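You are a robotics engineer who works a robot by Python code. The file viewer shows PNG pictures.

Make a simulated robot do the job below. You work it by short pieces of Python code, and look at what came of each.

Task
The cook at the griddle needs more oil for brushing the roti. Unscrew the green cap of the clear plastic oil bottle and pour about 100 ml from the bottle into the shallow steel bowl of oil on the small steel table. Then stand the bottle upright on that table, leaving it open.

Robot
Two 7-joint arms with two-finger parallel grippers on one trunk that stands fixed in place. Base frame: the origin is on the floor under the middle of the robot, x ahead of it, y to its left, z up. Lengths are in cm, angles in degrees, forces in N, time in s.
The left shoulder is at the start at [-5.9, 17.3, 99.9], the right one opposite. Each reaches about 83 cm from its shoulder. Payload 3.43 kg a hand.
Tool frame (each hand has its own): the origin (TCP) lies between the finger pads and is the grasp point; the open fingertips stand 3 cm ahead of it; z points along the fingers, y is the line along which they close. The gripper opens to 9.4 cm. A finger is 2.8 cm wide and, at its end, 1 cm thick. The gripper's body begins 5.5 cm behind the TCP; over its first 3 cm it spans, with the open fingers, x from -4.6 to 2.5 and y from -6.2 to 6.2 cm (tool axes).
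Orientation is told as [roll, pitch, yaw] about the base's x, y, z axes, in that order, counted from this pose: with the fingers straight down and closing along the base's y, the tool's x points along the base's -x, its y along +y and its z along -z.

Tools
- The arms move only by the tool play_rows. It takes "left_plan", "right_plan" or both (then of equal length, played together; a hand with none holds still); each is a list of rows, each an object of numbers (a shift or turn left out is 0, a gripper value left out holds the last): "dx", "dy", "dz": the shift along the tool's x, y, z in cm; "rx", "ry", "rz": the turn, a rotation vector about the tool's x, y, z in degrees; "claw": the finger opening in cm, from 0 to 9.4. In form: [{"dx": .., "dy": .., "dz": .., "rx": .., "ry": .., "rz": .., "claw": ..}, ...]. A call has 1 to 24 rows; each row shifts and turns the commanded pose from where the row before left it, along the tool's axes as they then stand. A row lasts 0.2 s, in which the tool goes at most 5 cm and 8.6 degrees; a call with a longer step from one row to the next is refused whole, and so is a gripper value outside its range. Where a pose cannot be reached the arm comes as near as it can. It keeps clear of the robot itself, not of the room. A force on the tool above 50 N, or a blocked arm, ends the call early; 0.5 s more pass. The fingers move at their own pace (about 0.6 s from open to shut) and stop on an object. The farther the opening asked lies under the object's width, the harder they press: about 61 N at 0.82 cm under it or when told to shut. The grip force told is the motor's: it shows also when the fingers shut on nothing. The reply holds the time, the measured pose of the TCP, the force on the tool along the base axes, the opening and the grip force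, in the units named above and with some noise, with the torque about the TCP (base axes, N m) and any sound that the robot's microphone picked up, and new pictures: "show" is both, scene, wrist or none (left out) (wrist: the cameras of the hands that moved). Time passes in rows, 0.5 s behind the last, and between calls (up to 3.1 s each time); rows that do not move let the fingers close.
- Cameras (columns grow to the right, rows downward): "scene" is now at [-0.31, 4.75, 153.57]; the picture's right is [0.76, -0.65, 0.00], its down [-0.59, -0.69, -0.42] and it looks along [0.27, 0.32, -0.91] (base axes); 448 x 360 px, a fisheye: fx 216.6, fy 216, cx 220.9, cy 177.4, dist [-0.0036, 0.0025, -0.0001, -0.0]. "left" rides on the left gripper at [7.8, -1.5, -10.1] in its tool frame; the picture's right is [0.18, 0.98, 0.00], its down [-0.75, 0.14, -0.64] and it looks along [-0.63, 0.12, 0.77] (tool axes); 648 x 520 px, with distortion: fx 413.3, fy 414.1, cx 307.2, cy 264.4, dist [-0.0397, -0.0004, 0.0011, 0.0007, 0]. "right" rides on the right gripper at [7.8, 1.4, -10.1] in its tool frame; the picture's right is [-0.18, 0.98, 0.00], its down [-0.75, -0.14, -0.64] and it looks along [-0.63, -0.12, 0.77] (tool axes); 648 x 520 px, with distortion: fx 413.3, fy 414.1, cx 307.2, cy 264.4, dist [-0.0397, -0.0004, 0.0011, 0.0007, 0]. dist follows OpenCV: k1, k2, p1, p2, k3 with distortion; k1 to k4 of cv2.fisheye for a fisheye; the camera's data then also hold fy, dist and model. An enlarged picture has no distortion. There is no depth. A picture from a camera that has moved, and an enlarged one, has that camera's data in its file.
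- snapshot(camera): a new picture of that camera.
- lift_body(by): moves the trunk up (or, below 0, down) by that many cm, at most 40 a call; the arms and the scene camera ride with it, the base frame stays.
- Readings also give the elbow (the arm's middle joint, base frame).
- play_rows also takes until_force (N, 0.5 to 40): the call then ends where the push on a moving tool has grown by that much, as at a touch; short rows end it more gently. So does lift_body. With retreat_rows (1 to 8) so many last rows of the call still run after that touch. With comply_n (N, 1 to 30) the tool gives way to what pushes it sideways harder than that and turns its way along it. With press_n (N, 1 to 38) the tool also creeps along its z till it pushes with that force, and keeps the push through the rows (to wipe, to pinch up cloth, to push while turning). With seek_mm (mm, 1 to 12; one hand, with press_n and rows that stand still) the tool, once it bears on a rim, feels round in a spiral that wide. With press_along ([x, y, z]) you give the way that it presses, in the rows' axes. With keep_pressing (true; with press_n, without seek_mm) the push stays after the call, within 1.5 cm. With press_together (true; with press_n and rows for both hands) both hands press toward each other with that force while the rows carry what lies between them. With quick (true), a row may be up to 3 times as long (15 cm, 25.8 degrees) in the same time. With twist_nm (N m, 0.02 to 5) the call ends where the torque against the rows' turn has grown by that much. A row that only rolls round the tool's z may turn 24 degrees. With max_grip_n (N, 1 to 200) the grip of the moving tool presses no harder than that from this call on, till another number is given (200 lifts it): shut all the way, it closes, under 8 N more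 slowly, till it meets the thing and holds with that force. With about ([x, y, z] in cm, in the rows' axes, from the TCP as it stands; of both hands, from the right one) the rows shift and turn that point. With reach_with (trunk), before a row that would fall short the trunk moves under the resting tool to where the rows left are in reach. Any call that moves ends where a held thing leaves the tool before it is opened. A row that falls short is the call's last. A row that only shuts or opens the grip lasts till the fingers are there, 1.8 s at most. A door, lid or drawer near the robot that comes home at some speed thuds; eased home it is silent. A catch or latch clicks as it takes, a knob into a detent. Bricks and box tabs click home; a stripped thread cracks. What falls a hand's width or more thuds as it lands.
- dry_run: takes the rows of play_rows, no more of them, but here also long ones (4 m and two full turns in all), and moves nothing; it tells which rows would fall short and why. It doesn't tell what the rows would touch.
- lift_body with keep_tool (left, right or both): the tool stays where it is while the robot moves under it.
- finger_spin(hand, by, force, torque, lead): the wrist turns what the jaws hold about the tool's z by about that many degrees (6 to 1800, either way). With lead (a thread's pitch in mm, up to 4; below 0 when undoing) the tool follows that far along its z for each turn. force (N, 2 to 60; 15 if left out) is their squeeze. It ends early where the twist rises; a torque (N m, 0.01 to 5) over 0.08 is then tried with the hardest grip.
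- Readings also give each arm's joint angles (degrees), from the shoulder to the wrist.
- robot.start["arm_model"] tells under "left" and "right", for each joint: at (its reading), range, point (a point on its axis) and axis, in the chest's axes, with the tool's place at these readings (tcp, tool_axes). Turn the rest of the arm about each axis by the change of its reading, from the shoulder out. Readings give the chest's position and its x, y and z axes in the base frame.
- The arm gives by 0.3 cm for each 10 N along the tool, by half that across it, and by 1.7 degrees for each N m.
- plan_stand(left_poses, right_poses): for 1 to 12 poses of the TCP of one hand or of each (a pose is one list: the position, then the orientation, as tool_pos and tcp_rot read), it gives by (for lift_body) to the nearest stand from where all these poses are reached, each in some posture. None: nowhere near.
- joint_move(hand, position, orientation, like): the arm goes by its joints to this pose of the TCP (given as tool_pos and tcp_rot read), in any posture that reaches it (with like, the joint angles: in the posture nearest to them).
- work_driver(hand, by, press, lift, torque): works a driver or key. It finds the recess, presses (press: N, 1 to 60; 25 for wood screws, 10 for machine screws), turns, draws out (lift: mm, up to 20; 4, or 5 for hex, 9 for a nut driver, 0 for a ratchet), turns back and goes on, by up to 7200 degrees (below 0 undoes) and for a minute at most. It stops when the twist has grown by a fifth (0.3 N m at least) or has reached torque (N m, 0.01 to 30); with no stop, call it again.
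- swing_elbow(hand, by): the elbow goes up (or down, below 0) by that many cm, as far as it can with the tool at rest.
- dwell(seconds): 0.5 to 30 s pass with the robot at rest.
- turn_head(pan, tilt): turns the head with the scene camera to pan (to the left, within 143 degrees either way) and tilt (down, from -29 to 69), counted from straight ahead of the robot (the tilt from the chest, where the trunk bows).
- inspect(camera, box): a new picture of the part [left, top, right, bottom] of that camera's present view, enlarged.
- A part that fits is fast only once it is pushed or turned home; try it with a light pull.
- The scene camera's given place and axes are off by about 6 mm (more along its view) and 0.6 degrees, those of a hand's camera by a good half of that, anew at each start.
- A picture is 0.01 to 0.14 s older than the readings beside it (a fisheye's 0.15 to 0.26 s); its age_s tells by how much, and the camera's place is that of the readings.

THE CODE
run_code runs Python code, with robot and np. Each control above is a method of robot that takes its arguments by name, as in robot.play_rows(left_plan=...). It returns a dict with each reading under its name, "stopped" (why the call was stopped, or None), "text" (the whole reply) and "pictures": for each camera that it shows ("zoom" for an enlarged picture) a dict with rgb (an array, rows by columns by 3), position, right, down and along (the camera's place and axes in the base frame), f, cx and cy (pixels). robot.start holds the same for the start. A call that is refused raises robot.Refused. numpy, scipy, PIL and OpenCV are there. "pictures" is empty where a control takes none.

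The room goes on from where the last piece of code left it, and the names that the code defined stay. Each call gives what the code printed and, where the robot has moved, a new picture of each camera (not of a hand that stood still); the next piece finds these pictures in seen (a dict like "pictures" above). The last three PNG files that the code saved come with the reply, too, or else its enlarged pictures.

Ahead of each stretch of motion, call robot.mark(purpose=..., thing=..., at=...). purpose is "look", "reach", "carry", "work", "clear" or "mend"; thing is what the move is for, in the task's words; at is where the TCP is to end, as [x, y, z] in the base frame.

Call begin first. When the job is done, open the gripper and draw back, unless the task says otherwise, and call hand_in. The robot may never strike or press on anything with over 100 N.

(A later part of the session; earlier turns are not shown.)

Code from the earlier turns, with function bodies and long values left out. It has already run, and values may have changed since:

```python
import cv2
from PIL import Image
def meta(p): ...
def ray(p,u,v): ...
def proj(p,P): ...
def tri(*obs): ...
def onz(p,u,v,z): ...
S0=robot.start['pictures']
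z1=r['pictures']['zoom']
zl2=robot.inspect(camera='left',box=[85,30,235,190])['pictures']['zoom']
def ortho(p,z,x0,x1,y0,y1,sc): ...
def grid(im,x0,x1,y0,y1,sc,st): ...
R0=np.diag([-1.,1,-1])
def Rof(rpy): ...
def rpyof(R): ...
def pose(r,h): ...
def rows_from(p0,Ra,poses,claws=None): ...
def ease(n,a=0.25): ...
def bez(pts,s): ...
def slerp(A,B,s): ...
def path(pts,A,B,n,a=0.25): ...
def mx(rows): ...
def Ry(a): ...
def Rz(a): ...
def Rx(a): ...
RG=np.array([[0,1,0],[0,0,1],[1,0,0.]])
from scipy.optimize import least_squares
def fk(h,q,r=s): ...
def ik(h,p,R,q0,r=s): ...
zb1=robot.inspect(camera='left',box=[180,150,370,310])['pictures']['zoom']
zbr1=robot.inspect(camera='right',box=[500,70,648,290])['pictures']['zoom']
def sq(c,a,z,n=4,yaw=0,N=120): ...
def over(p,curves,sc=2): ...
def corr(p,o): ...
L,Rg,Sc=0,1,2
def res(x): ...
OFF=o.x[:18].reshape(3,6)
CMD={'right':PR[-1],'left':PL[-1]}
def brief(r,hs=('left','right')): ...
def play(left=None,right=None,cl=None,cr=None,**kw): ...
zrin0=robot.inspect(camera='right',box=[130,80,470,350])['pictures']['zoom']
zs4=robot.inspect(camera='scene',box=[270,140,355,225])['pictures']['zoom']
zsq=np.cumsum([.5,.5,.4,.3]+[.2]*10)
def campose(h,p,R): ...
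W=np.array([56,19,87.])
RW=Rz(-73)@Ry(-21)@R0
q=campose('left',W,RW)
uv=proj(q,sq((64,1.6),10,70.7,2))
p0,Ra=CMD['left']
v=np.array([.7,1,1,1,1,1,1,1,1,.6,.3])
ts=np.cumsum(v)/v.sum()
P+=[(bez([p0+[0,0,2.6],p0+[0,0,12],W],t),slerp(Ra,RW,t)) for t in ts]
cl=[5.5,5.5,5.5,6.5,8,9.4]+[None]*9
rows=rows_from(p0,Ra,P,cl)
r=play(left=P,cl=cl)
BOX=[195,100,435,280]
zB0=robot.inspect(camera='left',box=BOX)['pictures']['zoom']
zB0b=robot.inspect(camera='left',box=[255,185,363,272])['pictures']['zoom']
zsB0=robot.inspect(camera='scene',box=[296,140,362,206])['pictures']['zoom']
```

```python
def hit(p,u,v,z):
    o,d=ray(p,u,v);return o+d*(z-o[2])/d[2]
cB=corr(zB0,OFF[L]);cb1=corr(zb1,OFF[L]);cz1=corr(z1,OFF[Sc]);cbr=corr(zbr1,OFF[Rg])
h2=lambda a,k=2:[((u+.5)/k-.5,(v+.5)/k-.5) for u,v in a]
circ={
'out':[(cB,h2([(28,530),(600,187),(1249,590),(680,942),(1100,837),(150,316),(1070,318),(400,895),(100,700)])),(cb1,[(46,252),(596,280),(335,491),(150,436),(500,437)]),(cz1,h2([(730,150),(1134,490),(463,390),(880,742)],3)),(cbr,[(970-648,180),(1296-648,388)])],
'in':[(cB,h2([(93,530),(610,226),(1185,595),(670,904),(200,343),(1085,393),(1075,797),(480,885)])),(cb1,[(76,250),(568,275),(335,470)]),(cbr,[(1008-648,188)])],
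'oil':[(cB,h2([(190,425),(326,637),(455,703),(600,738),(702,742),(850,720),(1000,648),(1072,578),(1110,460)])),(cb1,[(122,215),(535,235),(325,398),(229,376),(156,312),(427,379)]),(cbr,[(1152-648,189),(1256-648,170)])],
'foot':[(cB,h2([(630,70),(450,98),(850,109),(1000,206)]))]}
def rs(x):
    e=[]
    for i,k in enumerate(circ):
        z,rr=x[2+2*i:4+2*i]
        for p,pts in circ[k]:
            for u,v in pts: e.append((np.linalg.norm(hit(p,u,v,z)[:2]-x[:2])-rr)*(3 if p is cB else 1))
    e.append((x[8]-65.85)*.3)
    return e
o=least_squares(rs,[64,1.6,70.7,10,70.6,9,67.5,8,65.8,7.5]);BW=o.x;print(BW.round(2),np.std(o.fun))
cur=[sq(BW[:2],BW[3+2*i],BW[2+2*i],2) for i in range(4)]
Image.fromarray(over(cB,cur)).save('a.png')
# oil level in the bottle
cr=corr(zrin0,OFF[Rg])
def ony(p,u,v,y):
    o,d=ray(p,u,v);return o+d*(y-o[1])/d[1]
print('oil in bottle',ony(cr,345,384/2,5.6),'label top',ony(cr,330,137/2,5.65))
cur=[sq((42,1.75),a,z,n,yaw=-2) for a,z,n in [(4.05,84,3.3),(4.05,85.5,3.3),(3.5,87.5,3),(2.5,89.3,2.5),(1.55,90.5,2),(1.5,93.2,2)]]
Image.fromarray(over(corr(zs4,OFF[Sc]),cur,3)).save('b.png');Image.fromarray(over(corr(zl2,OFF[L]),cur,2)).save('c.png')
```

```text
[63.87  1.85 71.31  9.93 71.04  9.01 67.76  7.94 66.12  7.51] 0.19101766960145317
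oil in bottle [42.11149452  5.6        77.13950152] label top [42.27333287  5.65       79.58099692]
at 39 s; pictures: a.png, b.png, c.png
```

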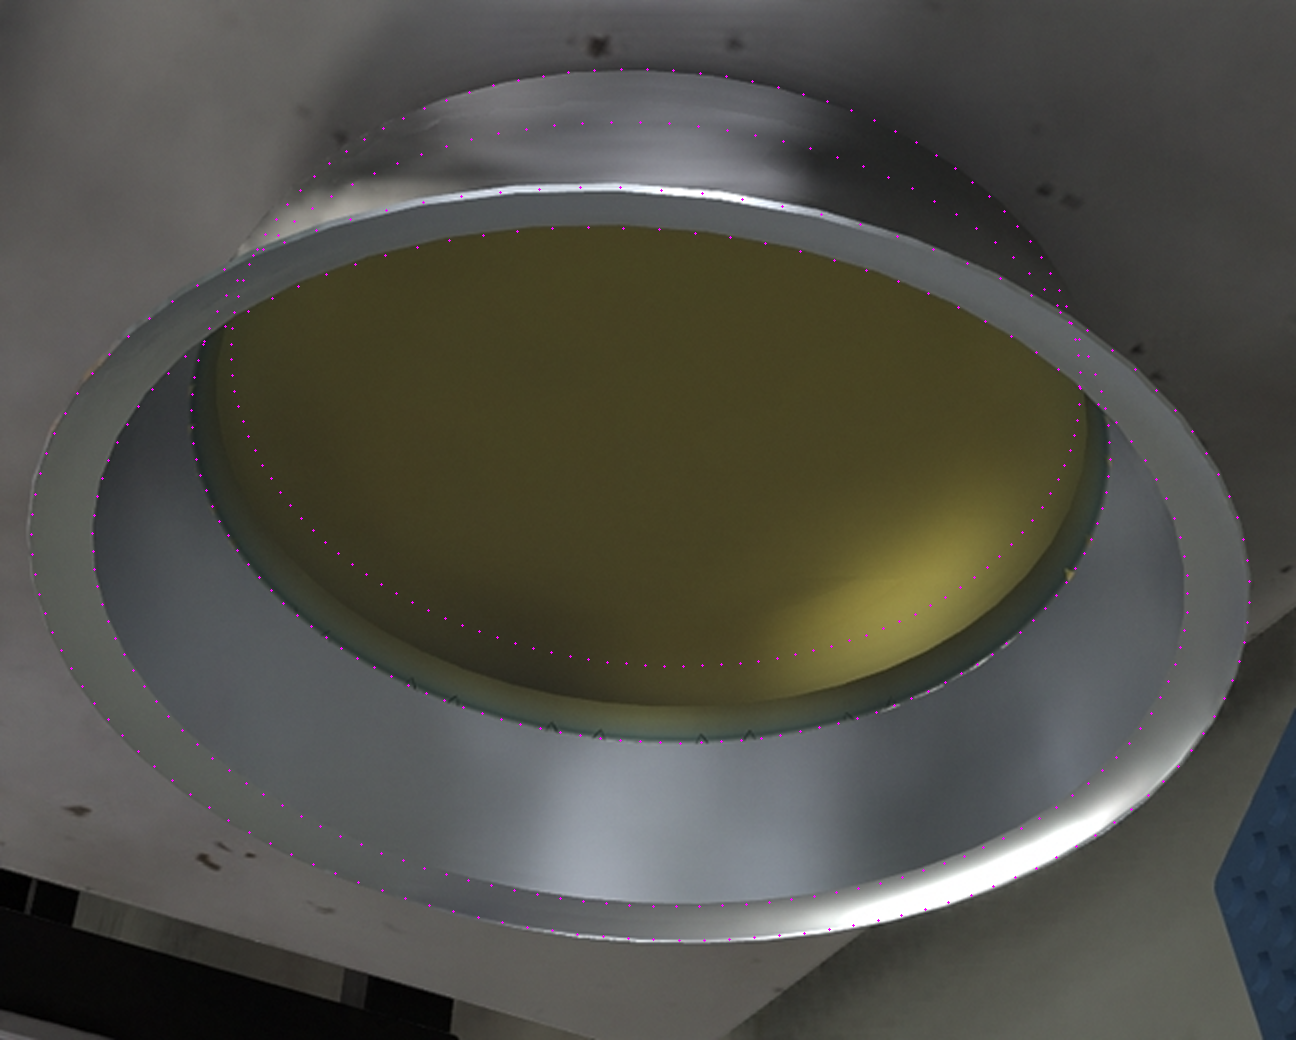

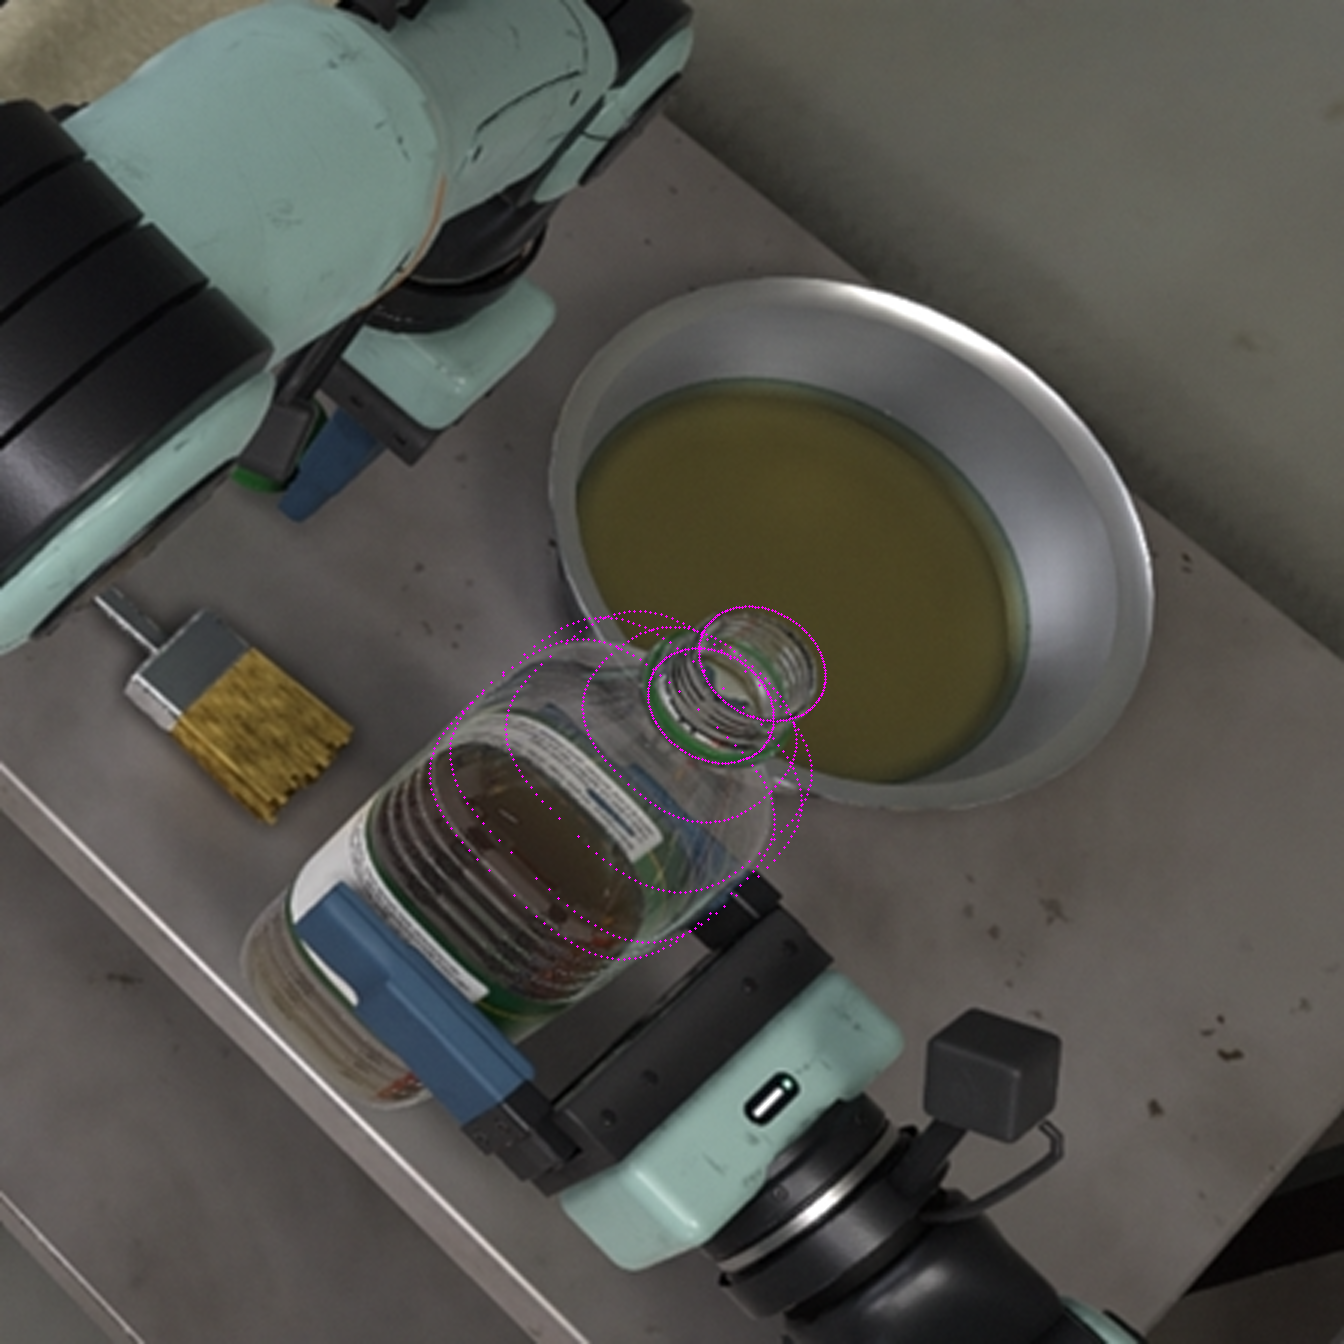

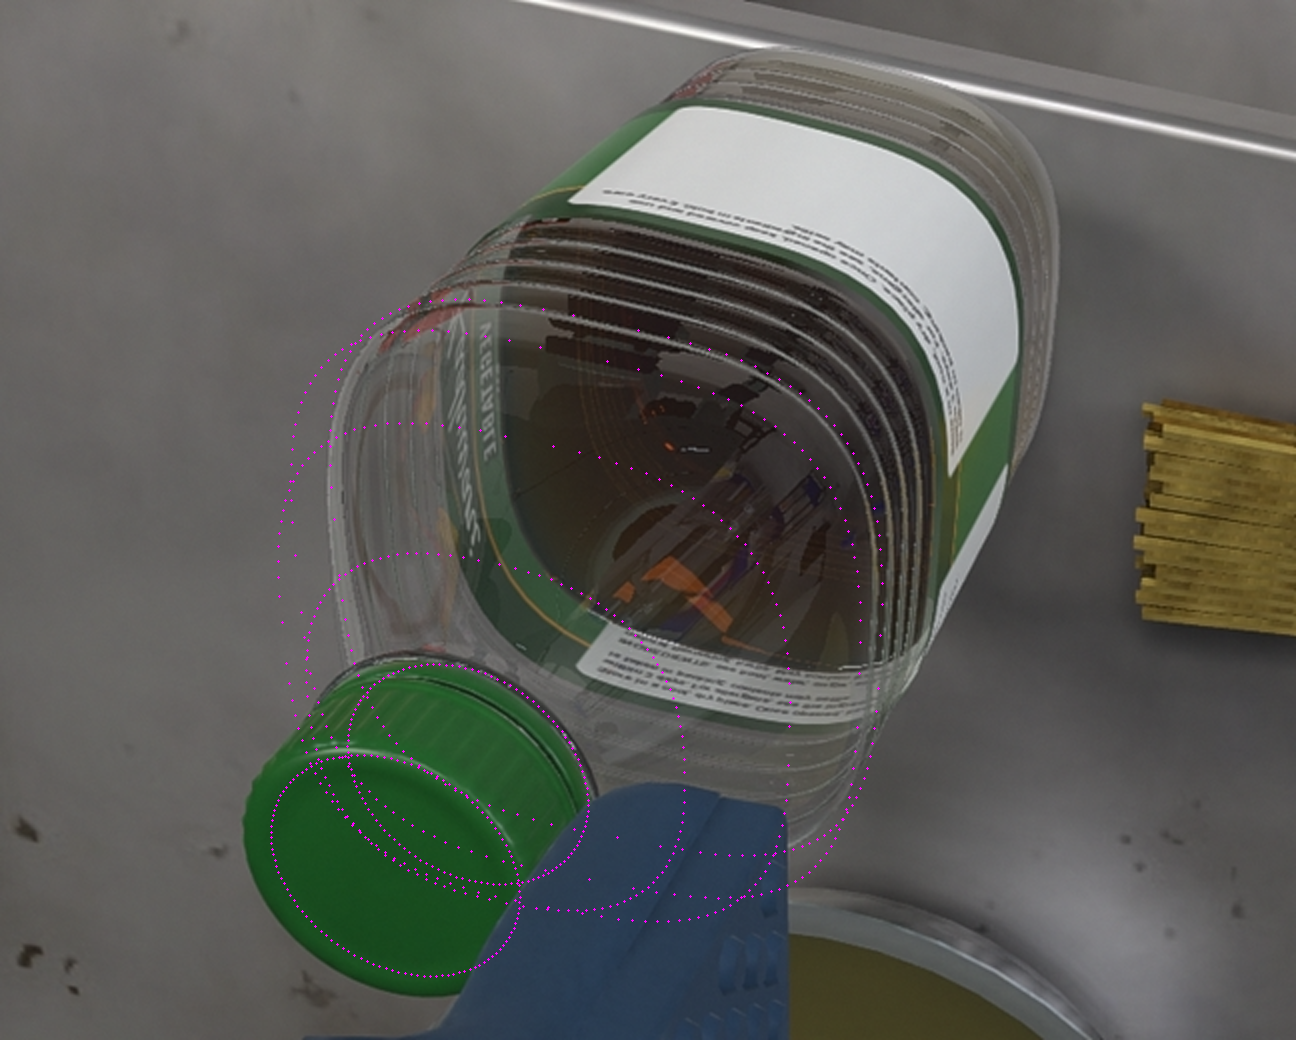

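```python
hs=[0,.8,18.2,20,22,23.5,24.5,27.3];as_=[3.4,4.0,4.0,3.55,2.7,1.9,1.35,1.3];ns=[3.3,3.3,3.3,3,2.6,2.2,2,2]
g=np.arange(-4.05,4.1,.1);X,Y,H=np.meshgrid(g,g,np.arange(.25,27.3,.1),indexing='ij')
A_=np.interp(H,hs,as_);N_=np.interp(H,hs,ns);ins=(abs(X/A_)**N_+abs(Y/A_)**N_)<=1
Xi,Hi=X[ins],H[ins];print('total',ins.sum()*1e-3,'V0',(Hi<11.3).sum()*1e-3)
def cap(th):
    t=np.radians(th);return ((Hi-27.3)*np.cos(t)-(Xi-1.3)*np.sin(t)<0).sum()*1e-3
print([(th,round(cap(th))) for th in range(66,90,2)])
surf=np.vstack([sq((0,0),np.interp(h,hs,as_)+(.1 if h<24.5 else .6),h-10.8,np.interp(h,hs,ns),N=41) for h in np.arange(0,27.4,.3)])
rim=sq(BW[:2],9.95,71.3,2,N=200)
body=np.array([[x,y,z] for x in(-4.6,2.5) for y in(-7,7) for z in(-5.5,-11)]+[[x,y,z] for x in(5.5,10.5) for y in(-1,4) for z in(-7.5,-12.5)])
def Rb(th): return Rz(-2)@Ry(th)
LIP=np.array([1.4,.1,16.5])
def tcp_for(th,lip): return np.array(lip)-Rb(th)@LIP
def clear(p,th):
    S=surf@Rb(th).T+p;B=body@(Rb(th)@RG).T+p
    return (round(S[:,2].min()-65.8,1),round(np.linalg.norm(S[:,None]-rim[None],axis=2).min(),1),round(B[:,2].min()-65.8,1),round(np.linalg.norm(B[:,None]-rim[None],axis=2).min(),1))
for th,lip in [(60,(60,1.8,84)),(68,(61.5,1.8,80.5)),(72,(62,1.8,78.7)),(76,(62,1.8,77.5)),(80,(62,1.8,77)),(84,(62,1.8,76.6))]:
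    p=tcp_for(th,lip);print(th,p.round(1),clear(p,th))
AZ=np.radians(np.arange(-150,20,.5));ZZ=np.arange(66.8,70.6,.01)
def rad(z): return BW[7]+(z-BW[6])*(BW[5]-BW[7])/(BW[4]-BW[6])
def unwrap(p):
    Z,A=np.meshgrid(ZZ,AZ,indexing='ij');P=np.stack([BW[0]+rad(Z)*np.cos(A),BW[1]+rad(Z)*np.sin(A),Z],-1)
    uv=proj(p,P.reshape(-1,3)).reshape(Z.shape+(2,)).astype(np.float32)
    return cv2.remap(p['rgb'],uv[...,0],uv[...,1],cv2.INTER_LINEAR)
mask=np.zeros((520,648),np.uint8)
cv2.polylines(mask,[proj(cB,sq(BW[:2],9.5,71.15,2)).astype(np.int32)],True,255,45);mask[:,:330]=0
def level(z):
    g0=cv2.cvtColor(zB0['rgb'],cv2.COLOR_RGB2GRAY);g1=cv2.cvtColor(z['rgb'],cv2.COLOR_RGB2GRAY)
    M=np.eye(2,3,dtype=np.float32)
    try: _,M=cv2.findTransformECC(g0,g1,M,cv2.MOTION_TRANSLATION,(3,60,1e-5),mask,3)
    except Exception as ex: print('ecc fail')
    q=dict(cB);q['rgb']=cv2.warpAffine(z['rgb'],M,(648,520),flags=cv2.INTER_LINEAR|cv2.WARP_INVERSE_MAP)
    U=unwrap(q);F=cv2.GaussianBlur(U.astype(np.float32),(0,0),sigmaX=2,sigmaY=2)
    ratio=F[...,2]/(F[...,1]+1e-3);zs_=[]
    for j in range(len(AZ)):
        ref=np.median(ratio[230:330,j]);k=np.where(ratio[:230,j]<ref-.07)[0]
        zs_.append(ZZ[k.max()] if len(k) else np.nan)
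    zs_=np.array(zs_)
    return [float(np.nanmedian(zs_[a:a+40])) for a in range(100,300,40)],M[:,2],U
def vol(z0,z1): return np.pi*(z1-z0)*(rad(z0)**2+rad(z0)*rad(z1)+rad(z1)**2)/3
LV0,sh,U0=level(robot.inspect(camera='left',box=BOX)['pictures']['zoom']);print(LV0,sh)
Image.fromarray(cv2.resize(U0[::-1],None,fx=3,fy=2)).save('a.png')
```

```text
total 1243.988 V0 635.664
[(66, 1181), (68, 1162), (70, 1139), (72, 1111), (74, 1075), (76, 1028), (78, 963), (80, 876), (82, 778), (84, 679), (86, 579), (88, 480)]
60 [45.   2.2 77. ] (np.float64(2.6), np.float64(5.3), np.float64(2.8), np.float64(4.5))
68 [45.7  2.3 75.6] (np.float64(2.3), np.float64(3.0), np.float64(1.6), np.float64(4.6))
72 [45.9  2.3 74.9] (np.float64(2.2), np.float64(1.8), np.float64(1.1), np.float64(3.1))
76 [45.7  2.3 74.9] (np.float64(2.7), np.float64(1.4), np.float64(1.2), np.float64(2.3))
80 [45.5  2.3 75.5] (np.float64(4.0), np.float64(1.5), np.float64(2.0), np.float64(2.2))
84 [45.5  2.3 76.3] (np.float64(5.4), np.float64(1.8), np.float64(3.0), np.float64(2.3))
[67.72000000000047, 67.74000000000048, 67.73000000000047, 67.73000000000047, 67.75000000000048] [0.01493717 0.00762704]
at 39 s; pictures: a.png
```

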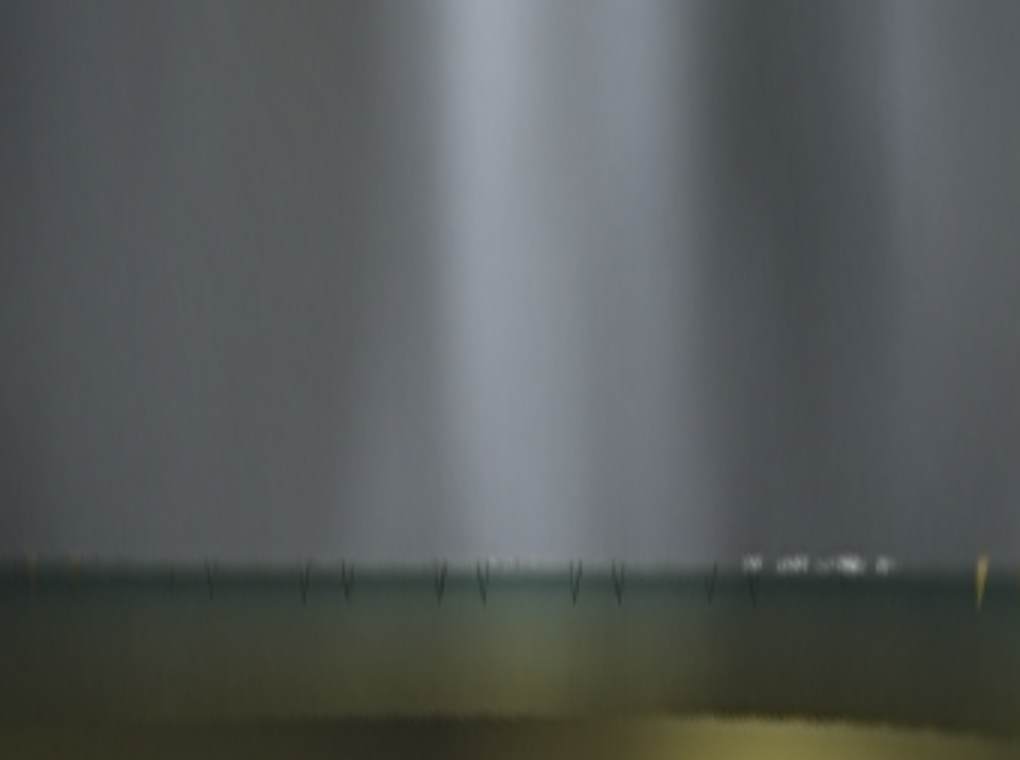

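```python
p0=CMD['right'][0];pe=tcp_for(79,(62,1.8,78.2))
v=np.array([0,0,.3,.6,.9]+[1]*11+[.92,.8,.68,.56,.44,.33,.22,.12]);ths=79*np.cumsum(v)/v.sum()
P=[]
for i,th in enumerate(ths):
    f=th/79;p=p0+(pe-p0)*f;p[2]=np.interp(i,[-1,0,1,2,3,5,10,23],[76.5,77,77.9,78.7,79.2,79.5,79.5,pe[2]]);P.append((p,Rb(th)@RG))
print([ (round(th),float(min(clear(p,th)))) for (p,_),th in zip(P,ths)])
rows=rows_from(*CMD['right'],P);print(mx(rows),robot.dry_run(right_plan=rows)['text'])
robot.mark(purpose='carry',thing='oil bottle',at=pe.round(1).tolist())
r=play(right=P);brief(r,['right']);TH=79
def tilt(r): return float(np.degrees(np.arccos(pose(r,'right')[1][2,0])))
def gauge():
    global zlast,Ulast
    zlast=robot.inspect(camera='left',box=BOX)['pictures']['zoom'];lv,sh,Ulast=level(zlast)
    return np.array([vol(a,b) for a,b in zip(LV0,lv)]).round(),sh.round(1)
def show():
    zz=robot.inspect(camera='scene',box=[285,145,360,220])['pictures']['zoom']
    zm=robot.inspect(camera='left',box=[150,130,400,350])['pictures']['zoom']
    Image.fromarray(np.hstack([zm['rgb'][::-1,::-1],cv2.resize(zz['rgb'],(520,520))])).save('a.png');Image.fromarray(np.hstack([cv2.resize(u[::-1],None,fx=2,fy=1.5) for u in (U0,Ulast)])).save('b.png')
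print(tilt(r),gauge());show()
```

```text
[(0, 0.4), (0, 1.3), (1, 2.0), (4, 2.4), (8, 2.4), (13, 2.4), (18, 2.3), (22, 2.4), (27, 2.5), (32, 2.7), (37, 2.9), (41, 3.0), (46, 3.2), (51, 3.4), (55, 3.7), (60, 4.0), (64, 4.0), (68, 3.8), (71, 3.7), (74, 3.6), (76, 3.4), (77, 3.2), (78, 2.8), (79, 2.5)]
(np.float64(0.9000000000000057), np.float64(4.682868998221708)) every row is in reach
t 44.1 stopped None
  right_tool_pos: [45.57, 2.21, 76.54]
  right_tcp_rot: [-90.2, 11.3, 177.9]
  right_wrist_force: [-0.2, 0.4, -4.6]
  right_wrist_torque: [-0.01, -0.11, -0.02]
  right_grip_width: 8.08
  right_grasp_force: 33.9
  right_joint angles: [9.5, 73.6, 5.2, 66.0, 69.2, 75.4, 112.0]
  right joints allow a turn about the tool's z of: [60.0, -340.0]
  chest position: [-8.73, 0.03, 100.45]
78.7 (array([-4., -4., -2.,  0., -4.]), array([-1.6,  0.9], dtype=float32))
at 44 s; pictures: scene, right, a.png, b.png
```

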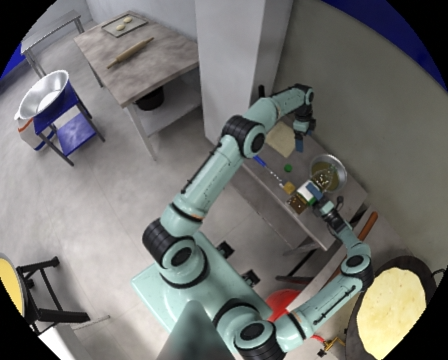

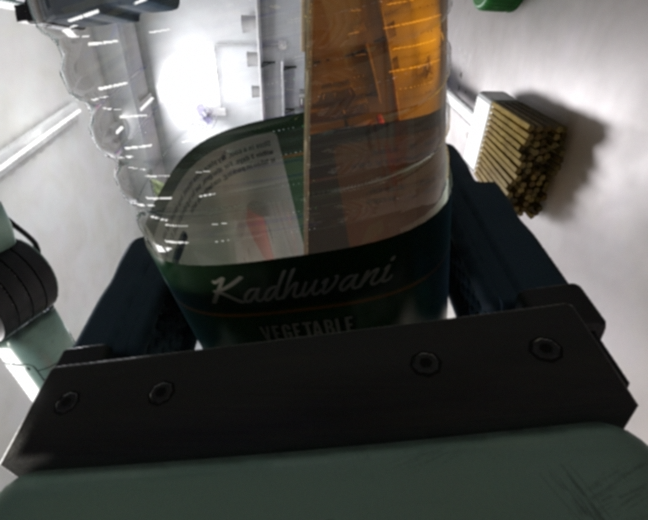

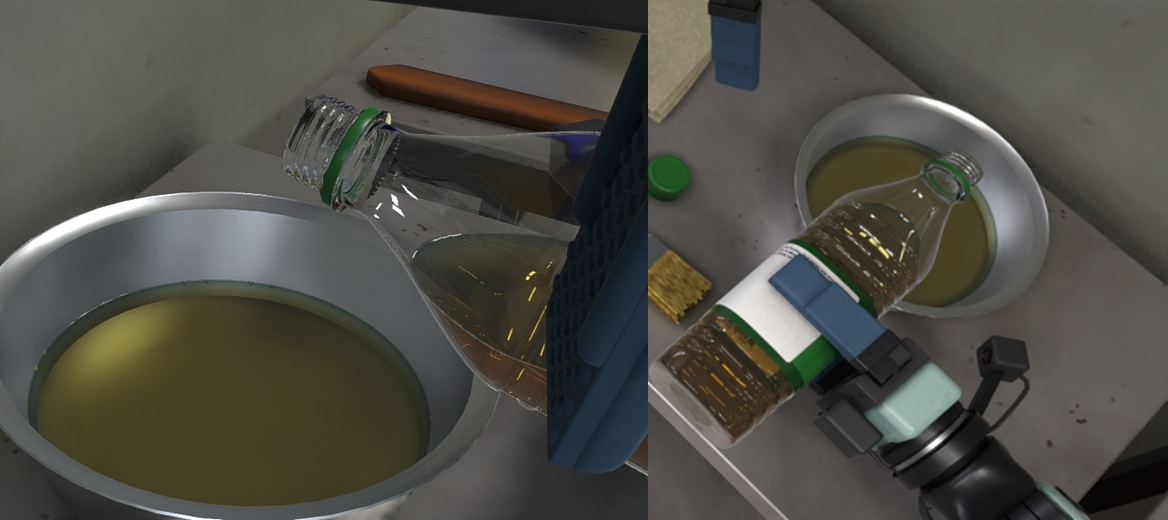

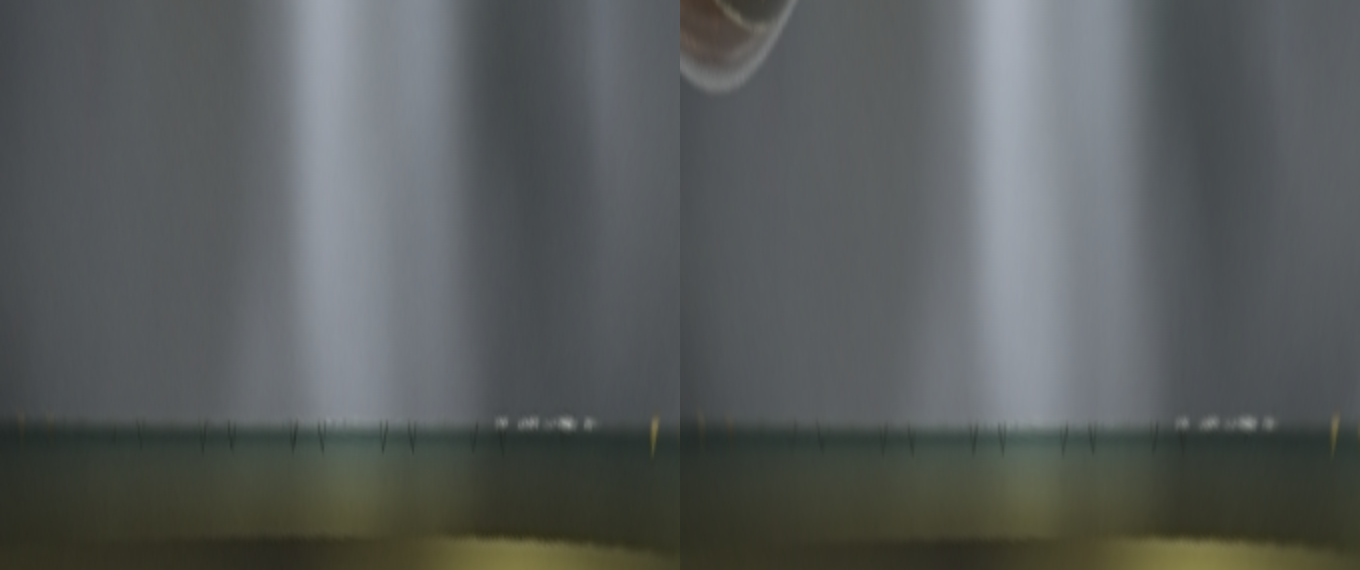

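```python
def lipat(th): return (62,1.8,float(np.interp(th,[79,86],[78.2,76.6])))
def tip(th1,n,easeout=False):
    global TH
    ts=np.linspace(0,1,n+1)[1:]
    if easeout: ts=1-(1-ts)**1.5
    r=play(right=[(tcp_for(t,lipat(t)),Rb(t)@RG) for t in TH+(th1-TH)*ts]);TH=th1;return r
robot.mark(purpose='work',thing='oil bottle',at=tcp_for(88,lipat(88)).round(1).tolist())
r=tip(86,12,True);print(r['t'],r['stopped'],tilt(r),r['right_wrist_force'],gauge());show()
```

```text
46.5 None 85.7 [0.6, -1.2, -6.0] (array([-4., -2.,  0.,  2., -2.]), array([-1.6,  0.8], dtype=float32))
at 47 s; pictures: scene, right, a.png, b.png
```

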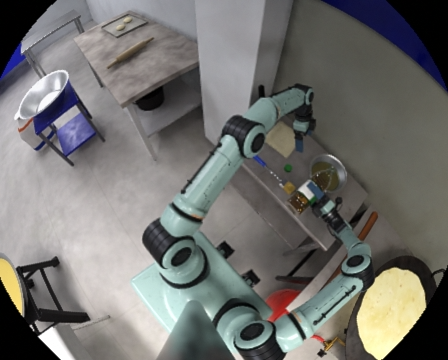

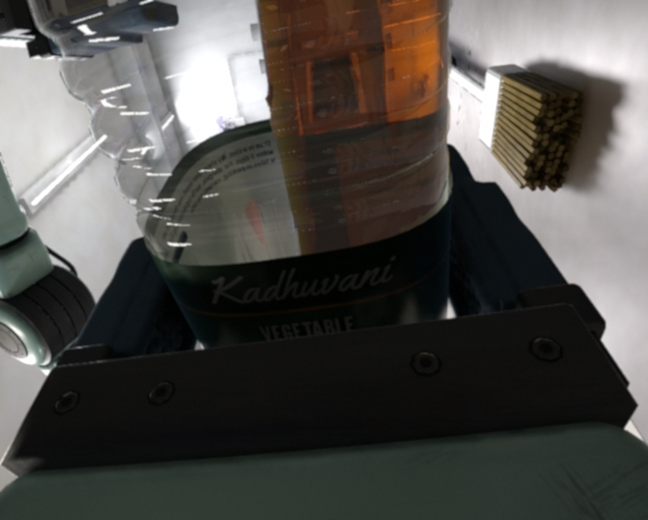

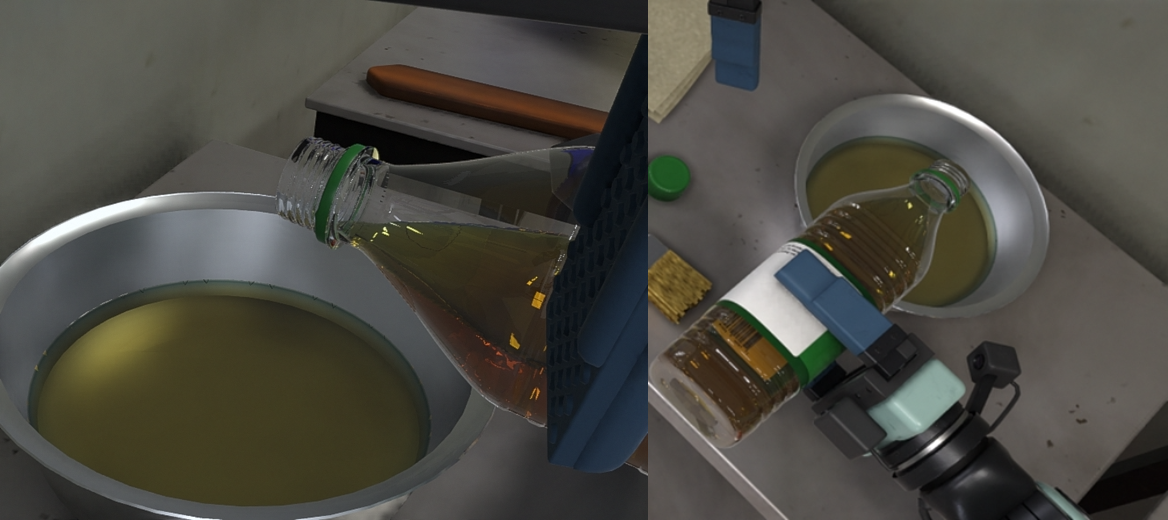

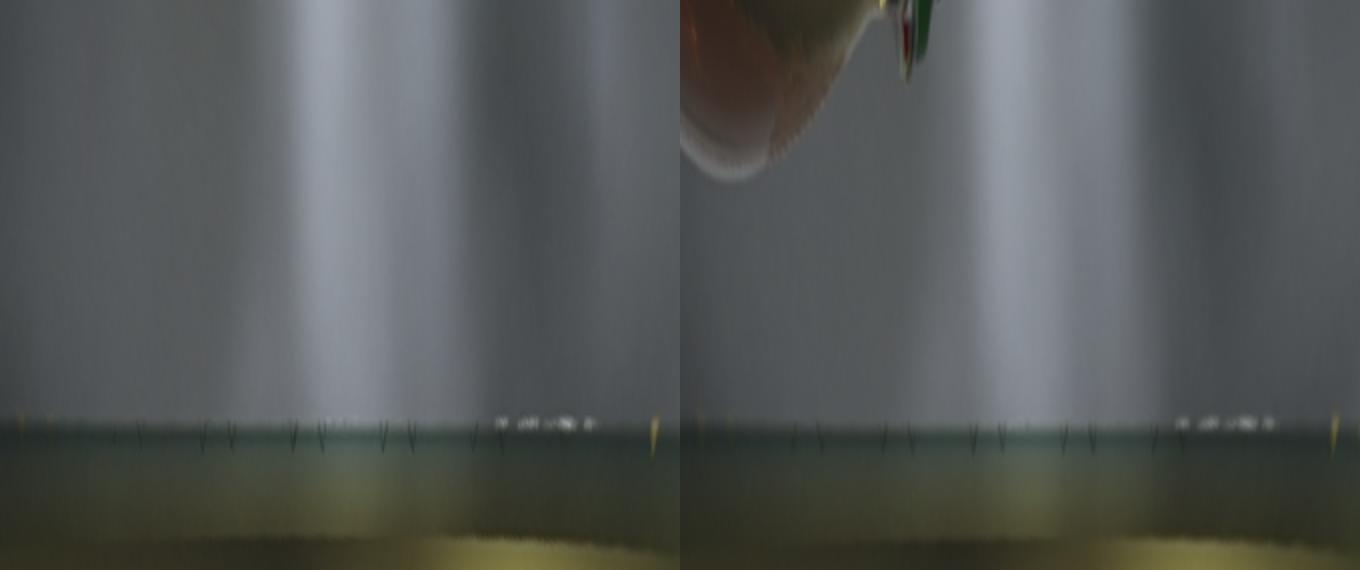

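```python
LV0=level(robot.inspect(camera='left',box=BOX)['pictures']['zoom'])[0];print(LV0)
r=tip(88.3,6);print(r['t'],r['stopped'],tilt(r),r['right_wrist_force'],gauge());show()
```

```text
[67.71000000000046, 67.73000000000047, 67.73000000000047, 67.73500000000047, 67.73500000000047]
48.5 None 87.9 [-0.3, 0.3, -5.2] (array([-29., -27., -24., -25., -27.]), array([-1.5,  0.8], dtype=float32))
at 49 s; pictures: scene, right, a.png, b.png
```

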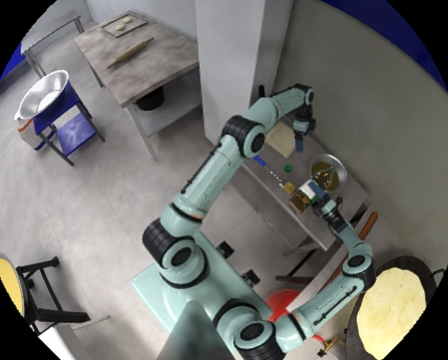

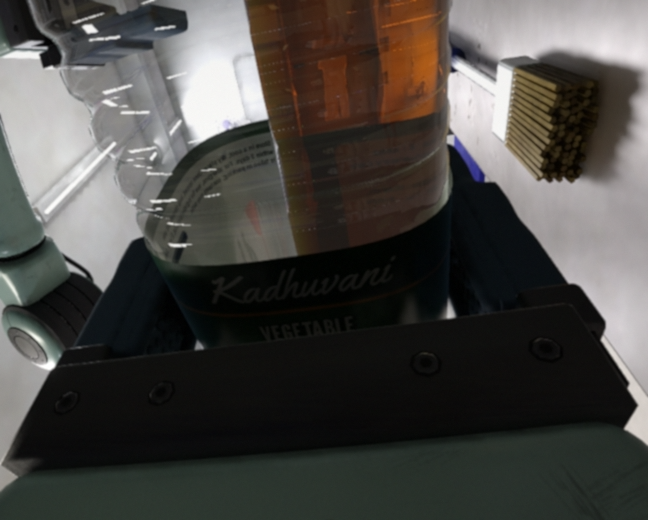

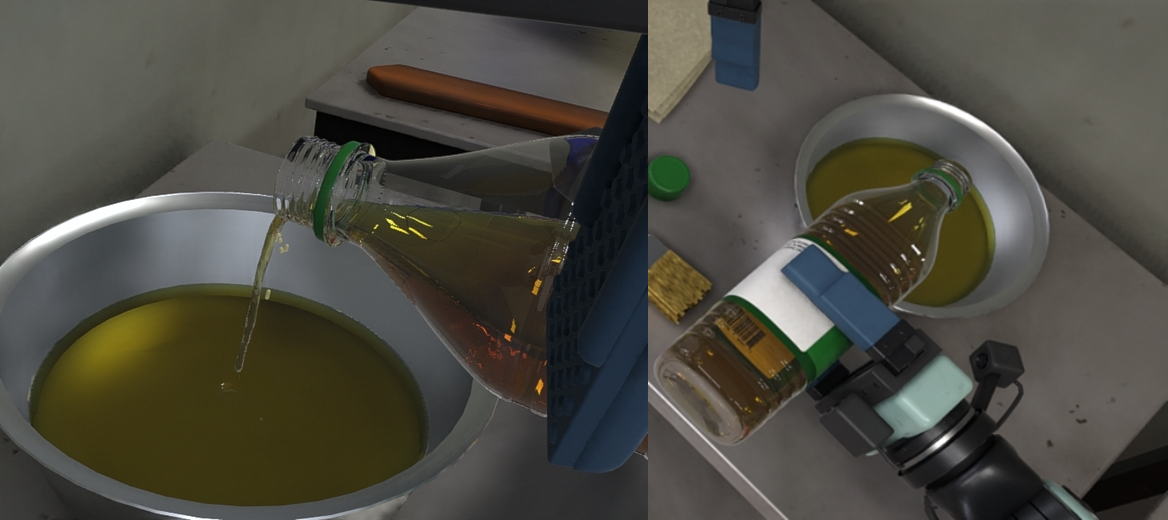

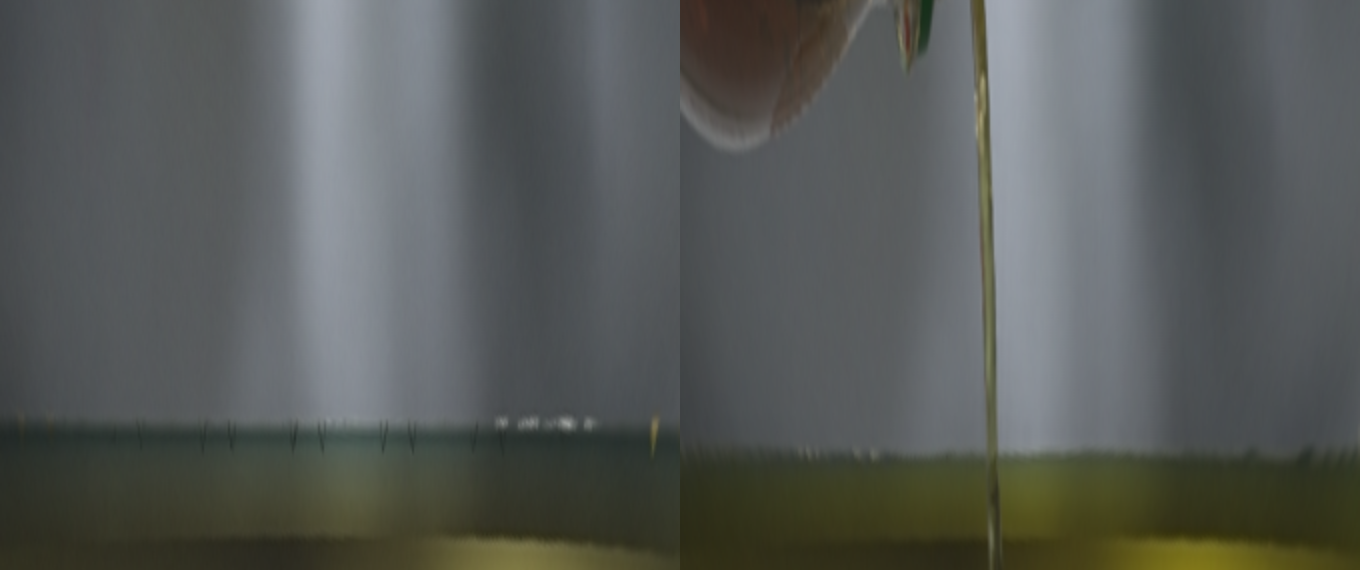

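```python
Sp0=dict(seen);LOG=[]
def nearline(p):
    im=p['rgb'].astype(float);us=[]
    for v in range(10,100,3):
        row=cv2.GaussianBlur(im[v-1:v+2].mean(0)[None],(0,0),1)[0];q=row[:,2]/(row[:,0]+1)
        k=np.where(q[200:400]<.7)[0]
        if len(k): k=k[0]+200;us.append((v,k-(.7-q[k])/(q[k-1]-q[k]+1e-9)))
    us=np.array(us);return np.median(us[:,1]-0.2*(us[:,0]-55))
print('first',nearline(Sp0['right']))
def read(r):
    g_,sh=gauge();sn=robot.snapshot(camera='right');pr_=sn['pictures']['right']
    LOG.append((r['t'],tilt(r),np.median(g_),pr_,zlast,r));print(r['t'],round(tilt(r),2),g_,sh,round(nearline(pr_),2),r.get('right_mean force'));return np.median(g_)
for i in range(2):
    r=robot.dwell(seconds=0.5);g_=read(r)
    if g_>55: r=tip(80,4);break
show()
```

```text
first 255.77610720199
52.8 88.0 [-4. -4. -2. -3. -3.] [-1.5  0.8] 269.71 [-0.02, 0.11, -5.13]
53.9 88.0 [-3. -4. -2. -3. -3.] [-1.5  0.8] 270.51 [-0.13, -0.19, -4.53]
at 55 s; pictures: scene, a.png, b.png
```

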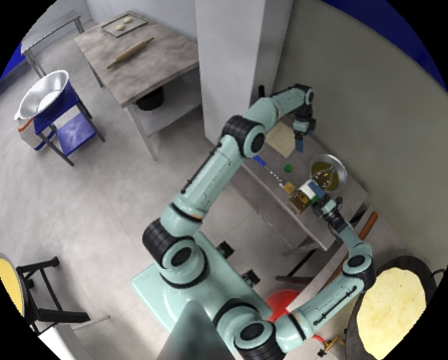

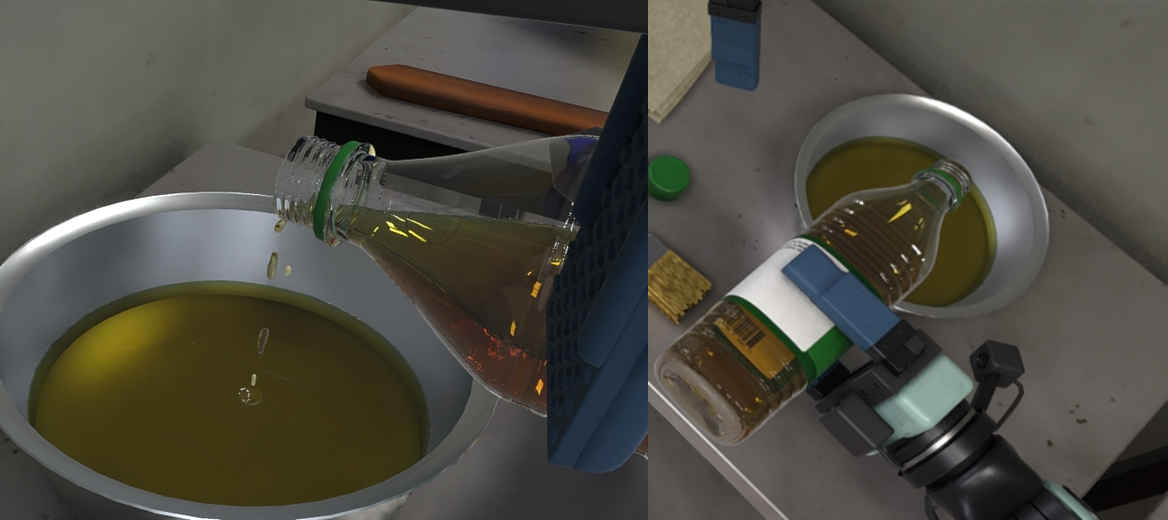

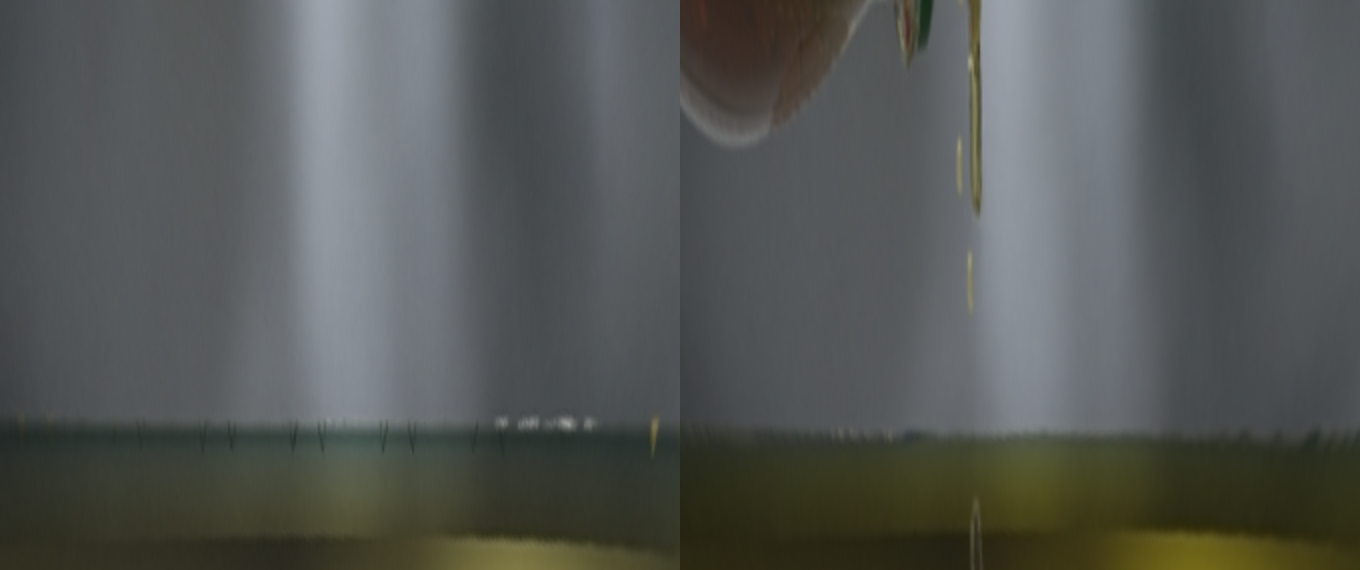

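```python
import glob
fs=sorted(glob.glob('*right*.png'));print(fs)
camT=campose('right',np.zeros(3),RG)   # camera in the bottle frame (upright, origin at the TCP)
def bottleV(img,th):
    u=nearline({'rgb':img});o,d=ray(camT,u,55);Pn=o+d*((.1-3.92)-o[1])/d[1]
    t=np.radians(th);lv=(Pn[2]+10.8)*np.cos(t)-Pn[0]*np.sin(t)
    return round(u,1),Pn.round(2),round(float(np.clip((lv-(Hi*np.cos(t)-Xi*np.sin(t)))/.1+.5,0,1).sum()*1e-3),1)
for f,th in zip(fs[-5:],[78.7,85.7,87.95,88,88]):
    print(f,th,bottleV(np.array(Image.open(f).convert('RGB')),th))
Image.fromarray(np.hstack([np.array(Image.open(f).convert('RGB'))[:280,200:380] for f in fs[-5:]])).resize((1800,560)).save('a.png')
```

```text
[]
Traceback (most recent call last):
  File "code26", line 11, in <module>
    Image.fromarray(np.hstack([np.array(Image.open(f).convert('RGB'))[:280,200:380] for f in fs[-5:]])).resize((1800,560)).save('a.png')
                    ~~~~~~~~~^^^^^^^^^^^^^^^^^^^^^^^^^^^^^^^^^^^^^^^^^^^^^^^^^^^^^^^^^^^^^^^^^^^^^^^^^
ValueError: need at least one array to concatenate
at 55 s; pictures: none, as the robot has not moved
```

```python
def bottleU(u,th):
    o,d=ray(camT,u,55);Pn=o+d*((.1-3.92)-o[1])/d[1]
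    t=np.radians(th);lv=(Pn[2]+10.8)*np.cos(t)-Pn[0]*np.sin(t)
    return round(float(np.clip((lv-(Hi*np.cos(t)-Xi*np.sin(t)))/.1+.5,0,1).sum()*1e-3),1)
print(bottleV(Sp0['right']['rgb'],87.95),[bottleV(l[3]['rgb'],l[1]) for l in LOG])
print('78.7',[(u,bottleU(u,78.7)) for u in (304,308,312)],'85.7',[(u,bottleU(u,85.7)) for u in (262,264,266)])
Image.fromarray(np.hstack([Sp0['right']['rgb'],LOG[-1][3]['rgb']])).save('a.png')
```

```text
(np.float64(255.8), array([ 0.02, -3.82,  6.58]), 653.5) [(np.float64(269.7), array([ 0.21, -3.82,  6.54]), 617.4), (np.float64(270.5), array([ 0.22, -3.82,  6.54]), 615.3)]
78.7 [(304, 701.1), (308, 691.5), (312, 682.0)] 85.7 [(262, 676.7), (264, 671.6), (266, 666.5)]
at 55 s; pictures: a.png
```

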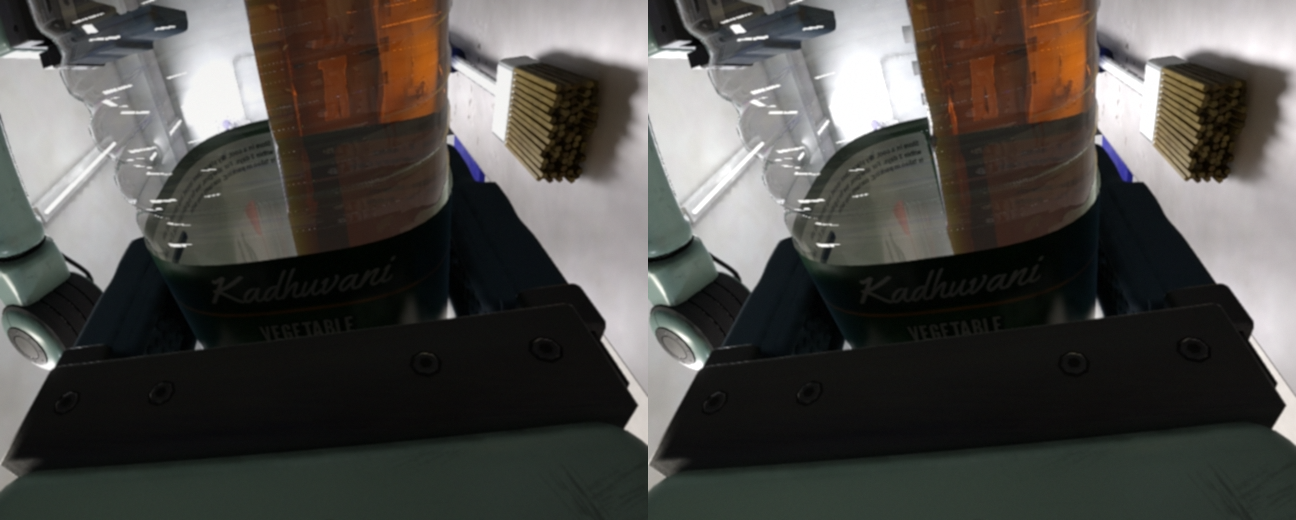

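```python
def read(r):
    g_,sh=gauge();sn=robot.snapshot(camera='right');pr_=sn['pictures']['right'];b=bottleV(pr_['rgb'],TH-.32)
    LOG.append((r['t'],tilt(r),np.median(g_),pr_,zlast,r));print(r['t'],sn.get('t'),round(tilt(r),2),g_,sh,b[0],'out',round(663-b[2],1),r.get('right_mean force'));return 663-b[2]
read(r)
r=tip(89.0,3);b=read(r)
for i in range(3):
    if b>100: break
    r=robot.dwell(seconds=0.5);b=read(r)
show()
```

```text
53.9 None 88.0 [-2. -2.  0. -1. -1.] [-1.5  0.8] 272.0 out 51.0 [-0.13, -0.19, -4.53]
59.1 None 88.7 [12. 10. 12. 11.  9.] [-1.4  0.8] 273.1 out 65.8 None
60.1 None 88.7 [14. 12. 12. 11.  9.] [-1.5  0.7] 274.6 out 69.6 [-0.28, -0.13, -4.61]
61.0 None 88.7 [42. 42. 42. 45. 47.] [-1.5  0.7] 277.8 out 77.8 [0.32, -0.33, -4.81]
62.0 None 88.7 [14. 10. 12.  9.  8.] [-1.4  0.8] 279.8 out 82.7 [0.38, 0.29, -4.75]
at 63 s; pictures: scene, a.png, b.png
```

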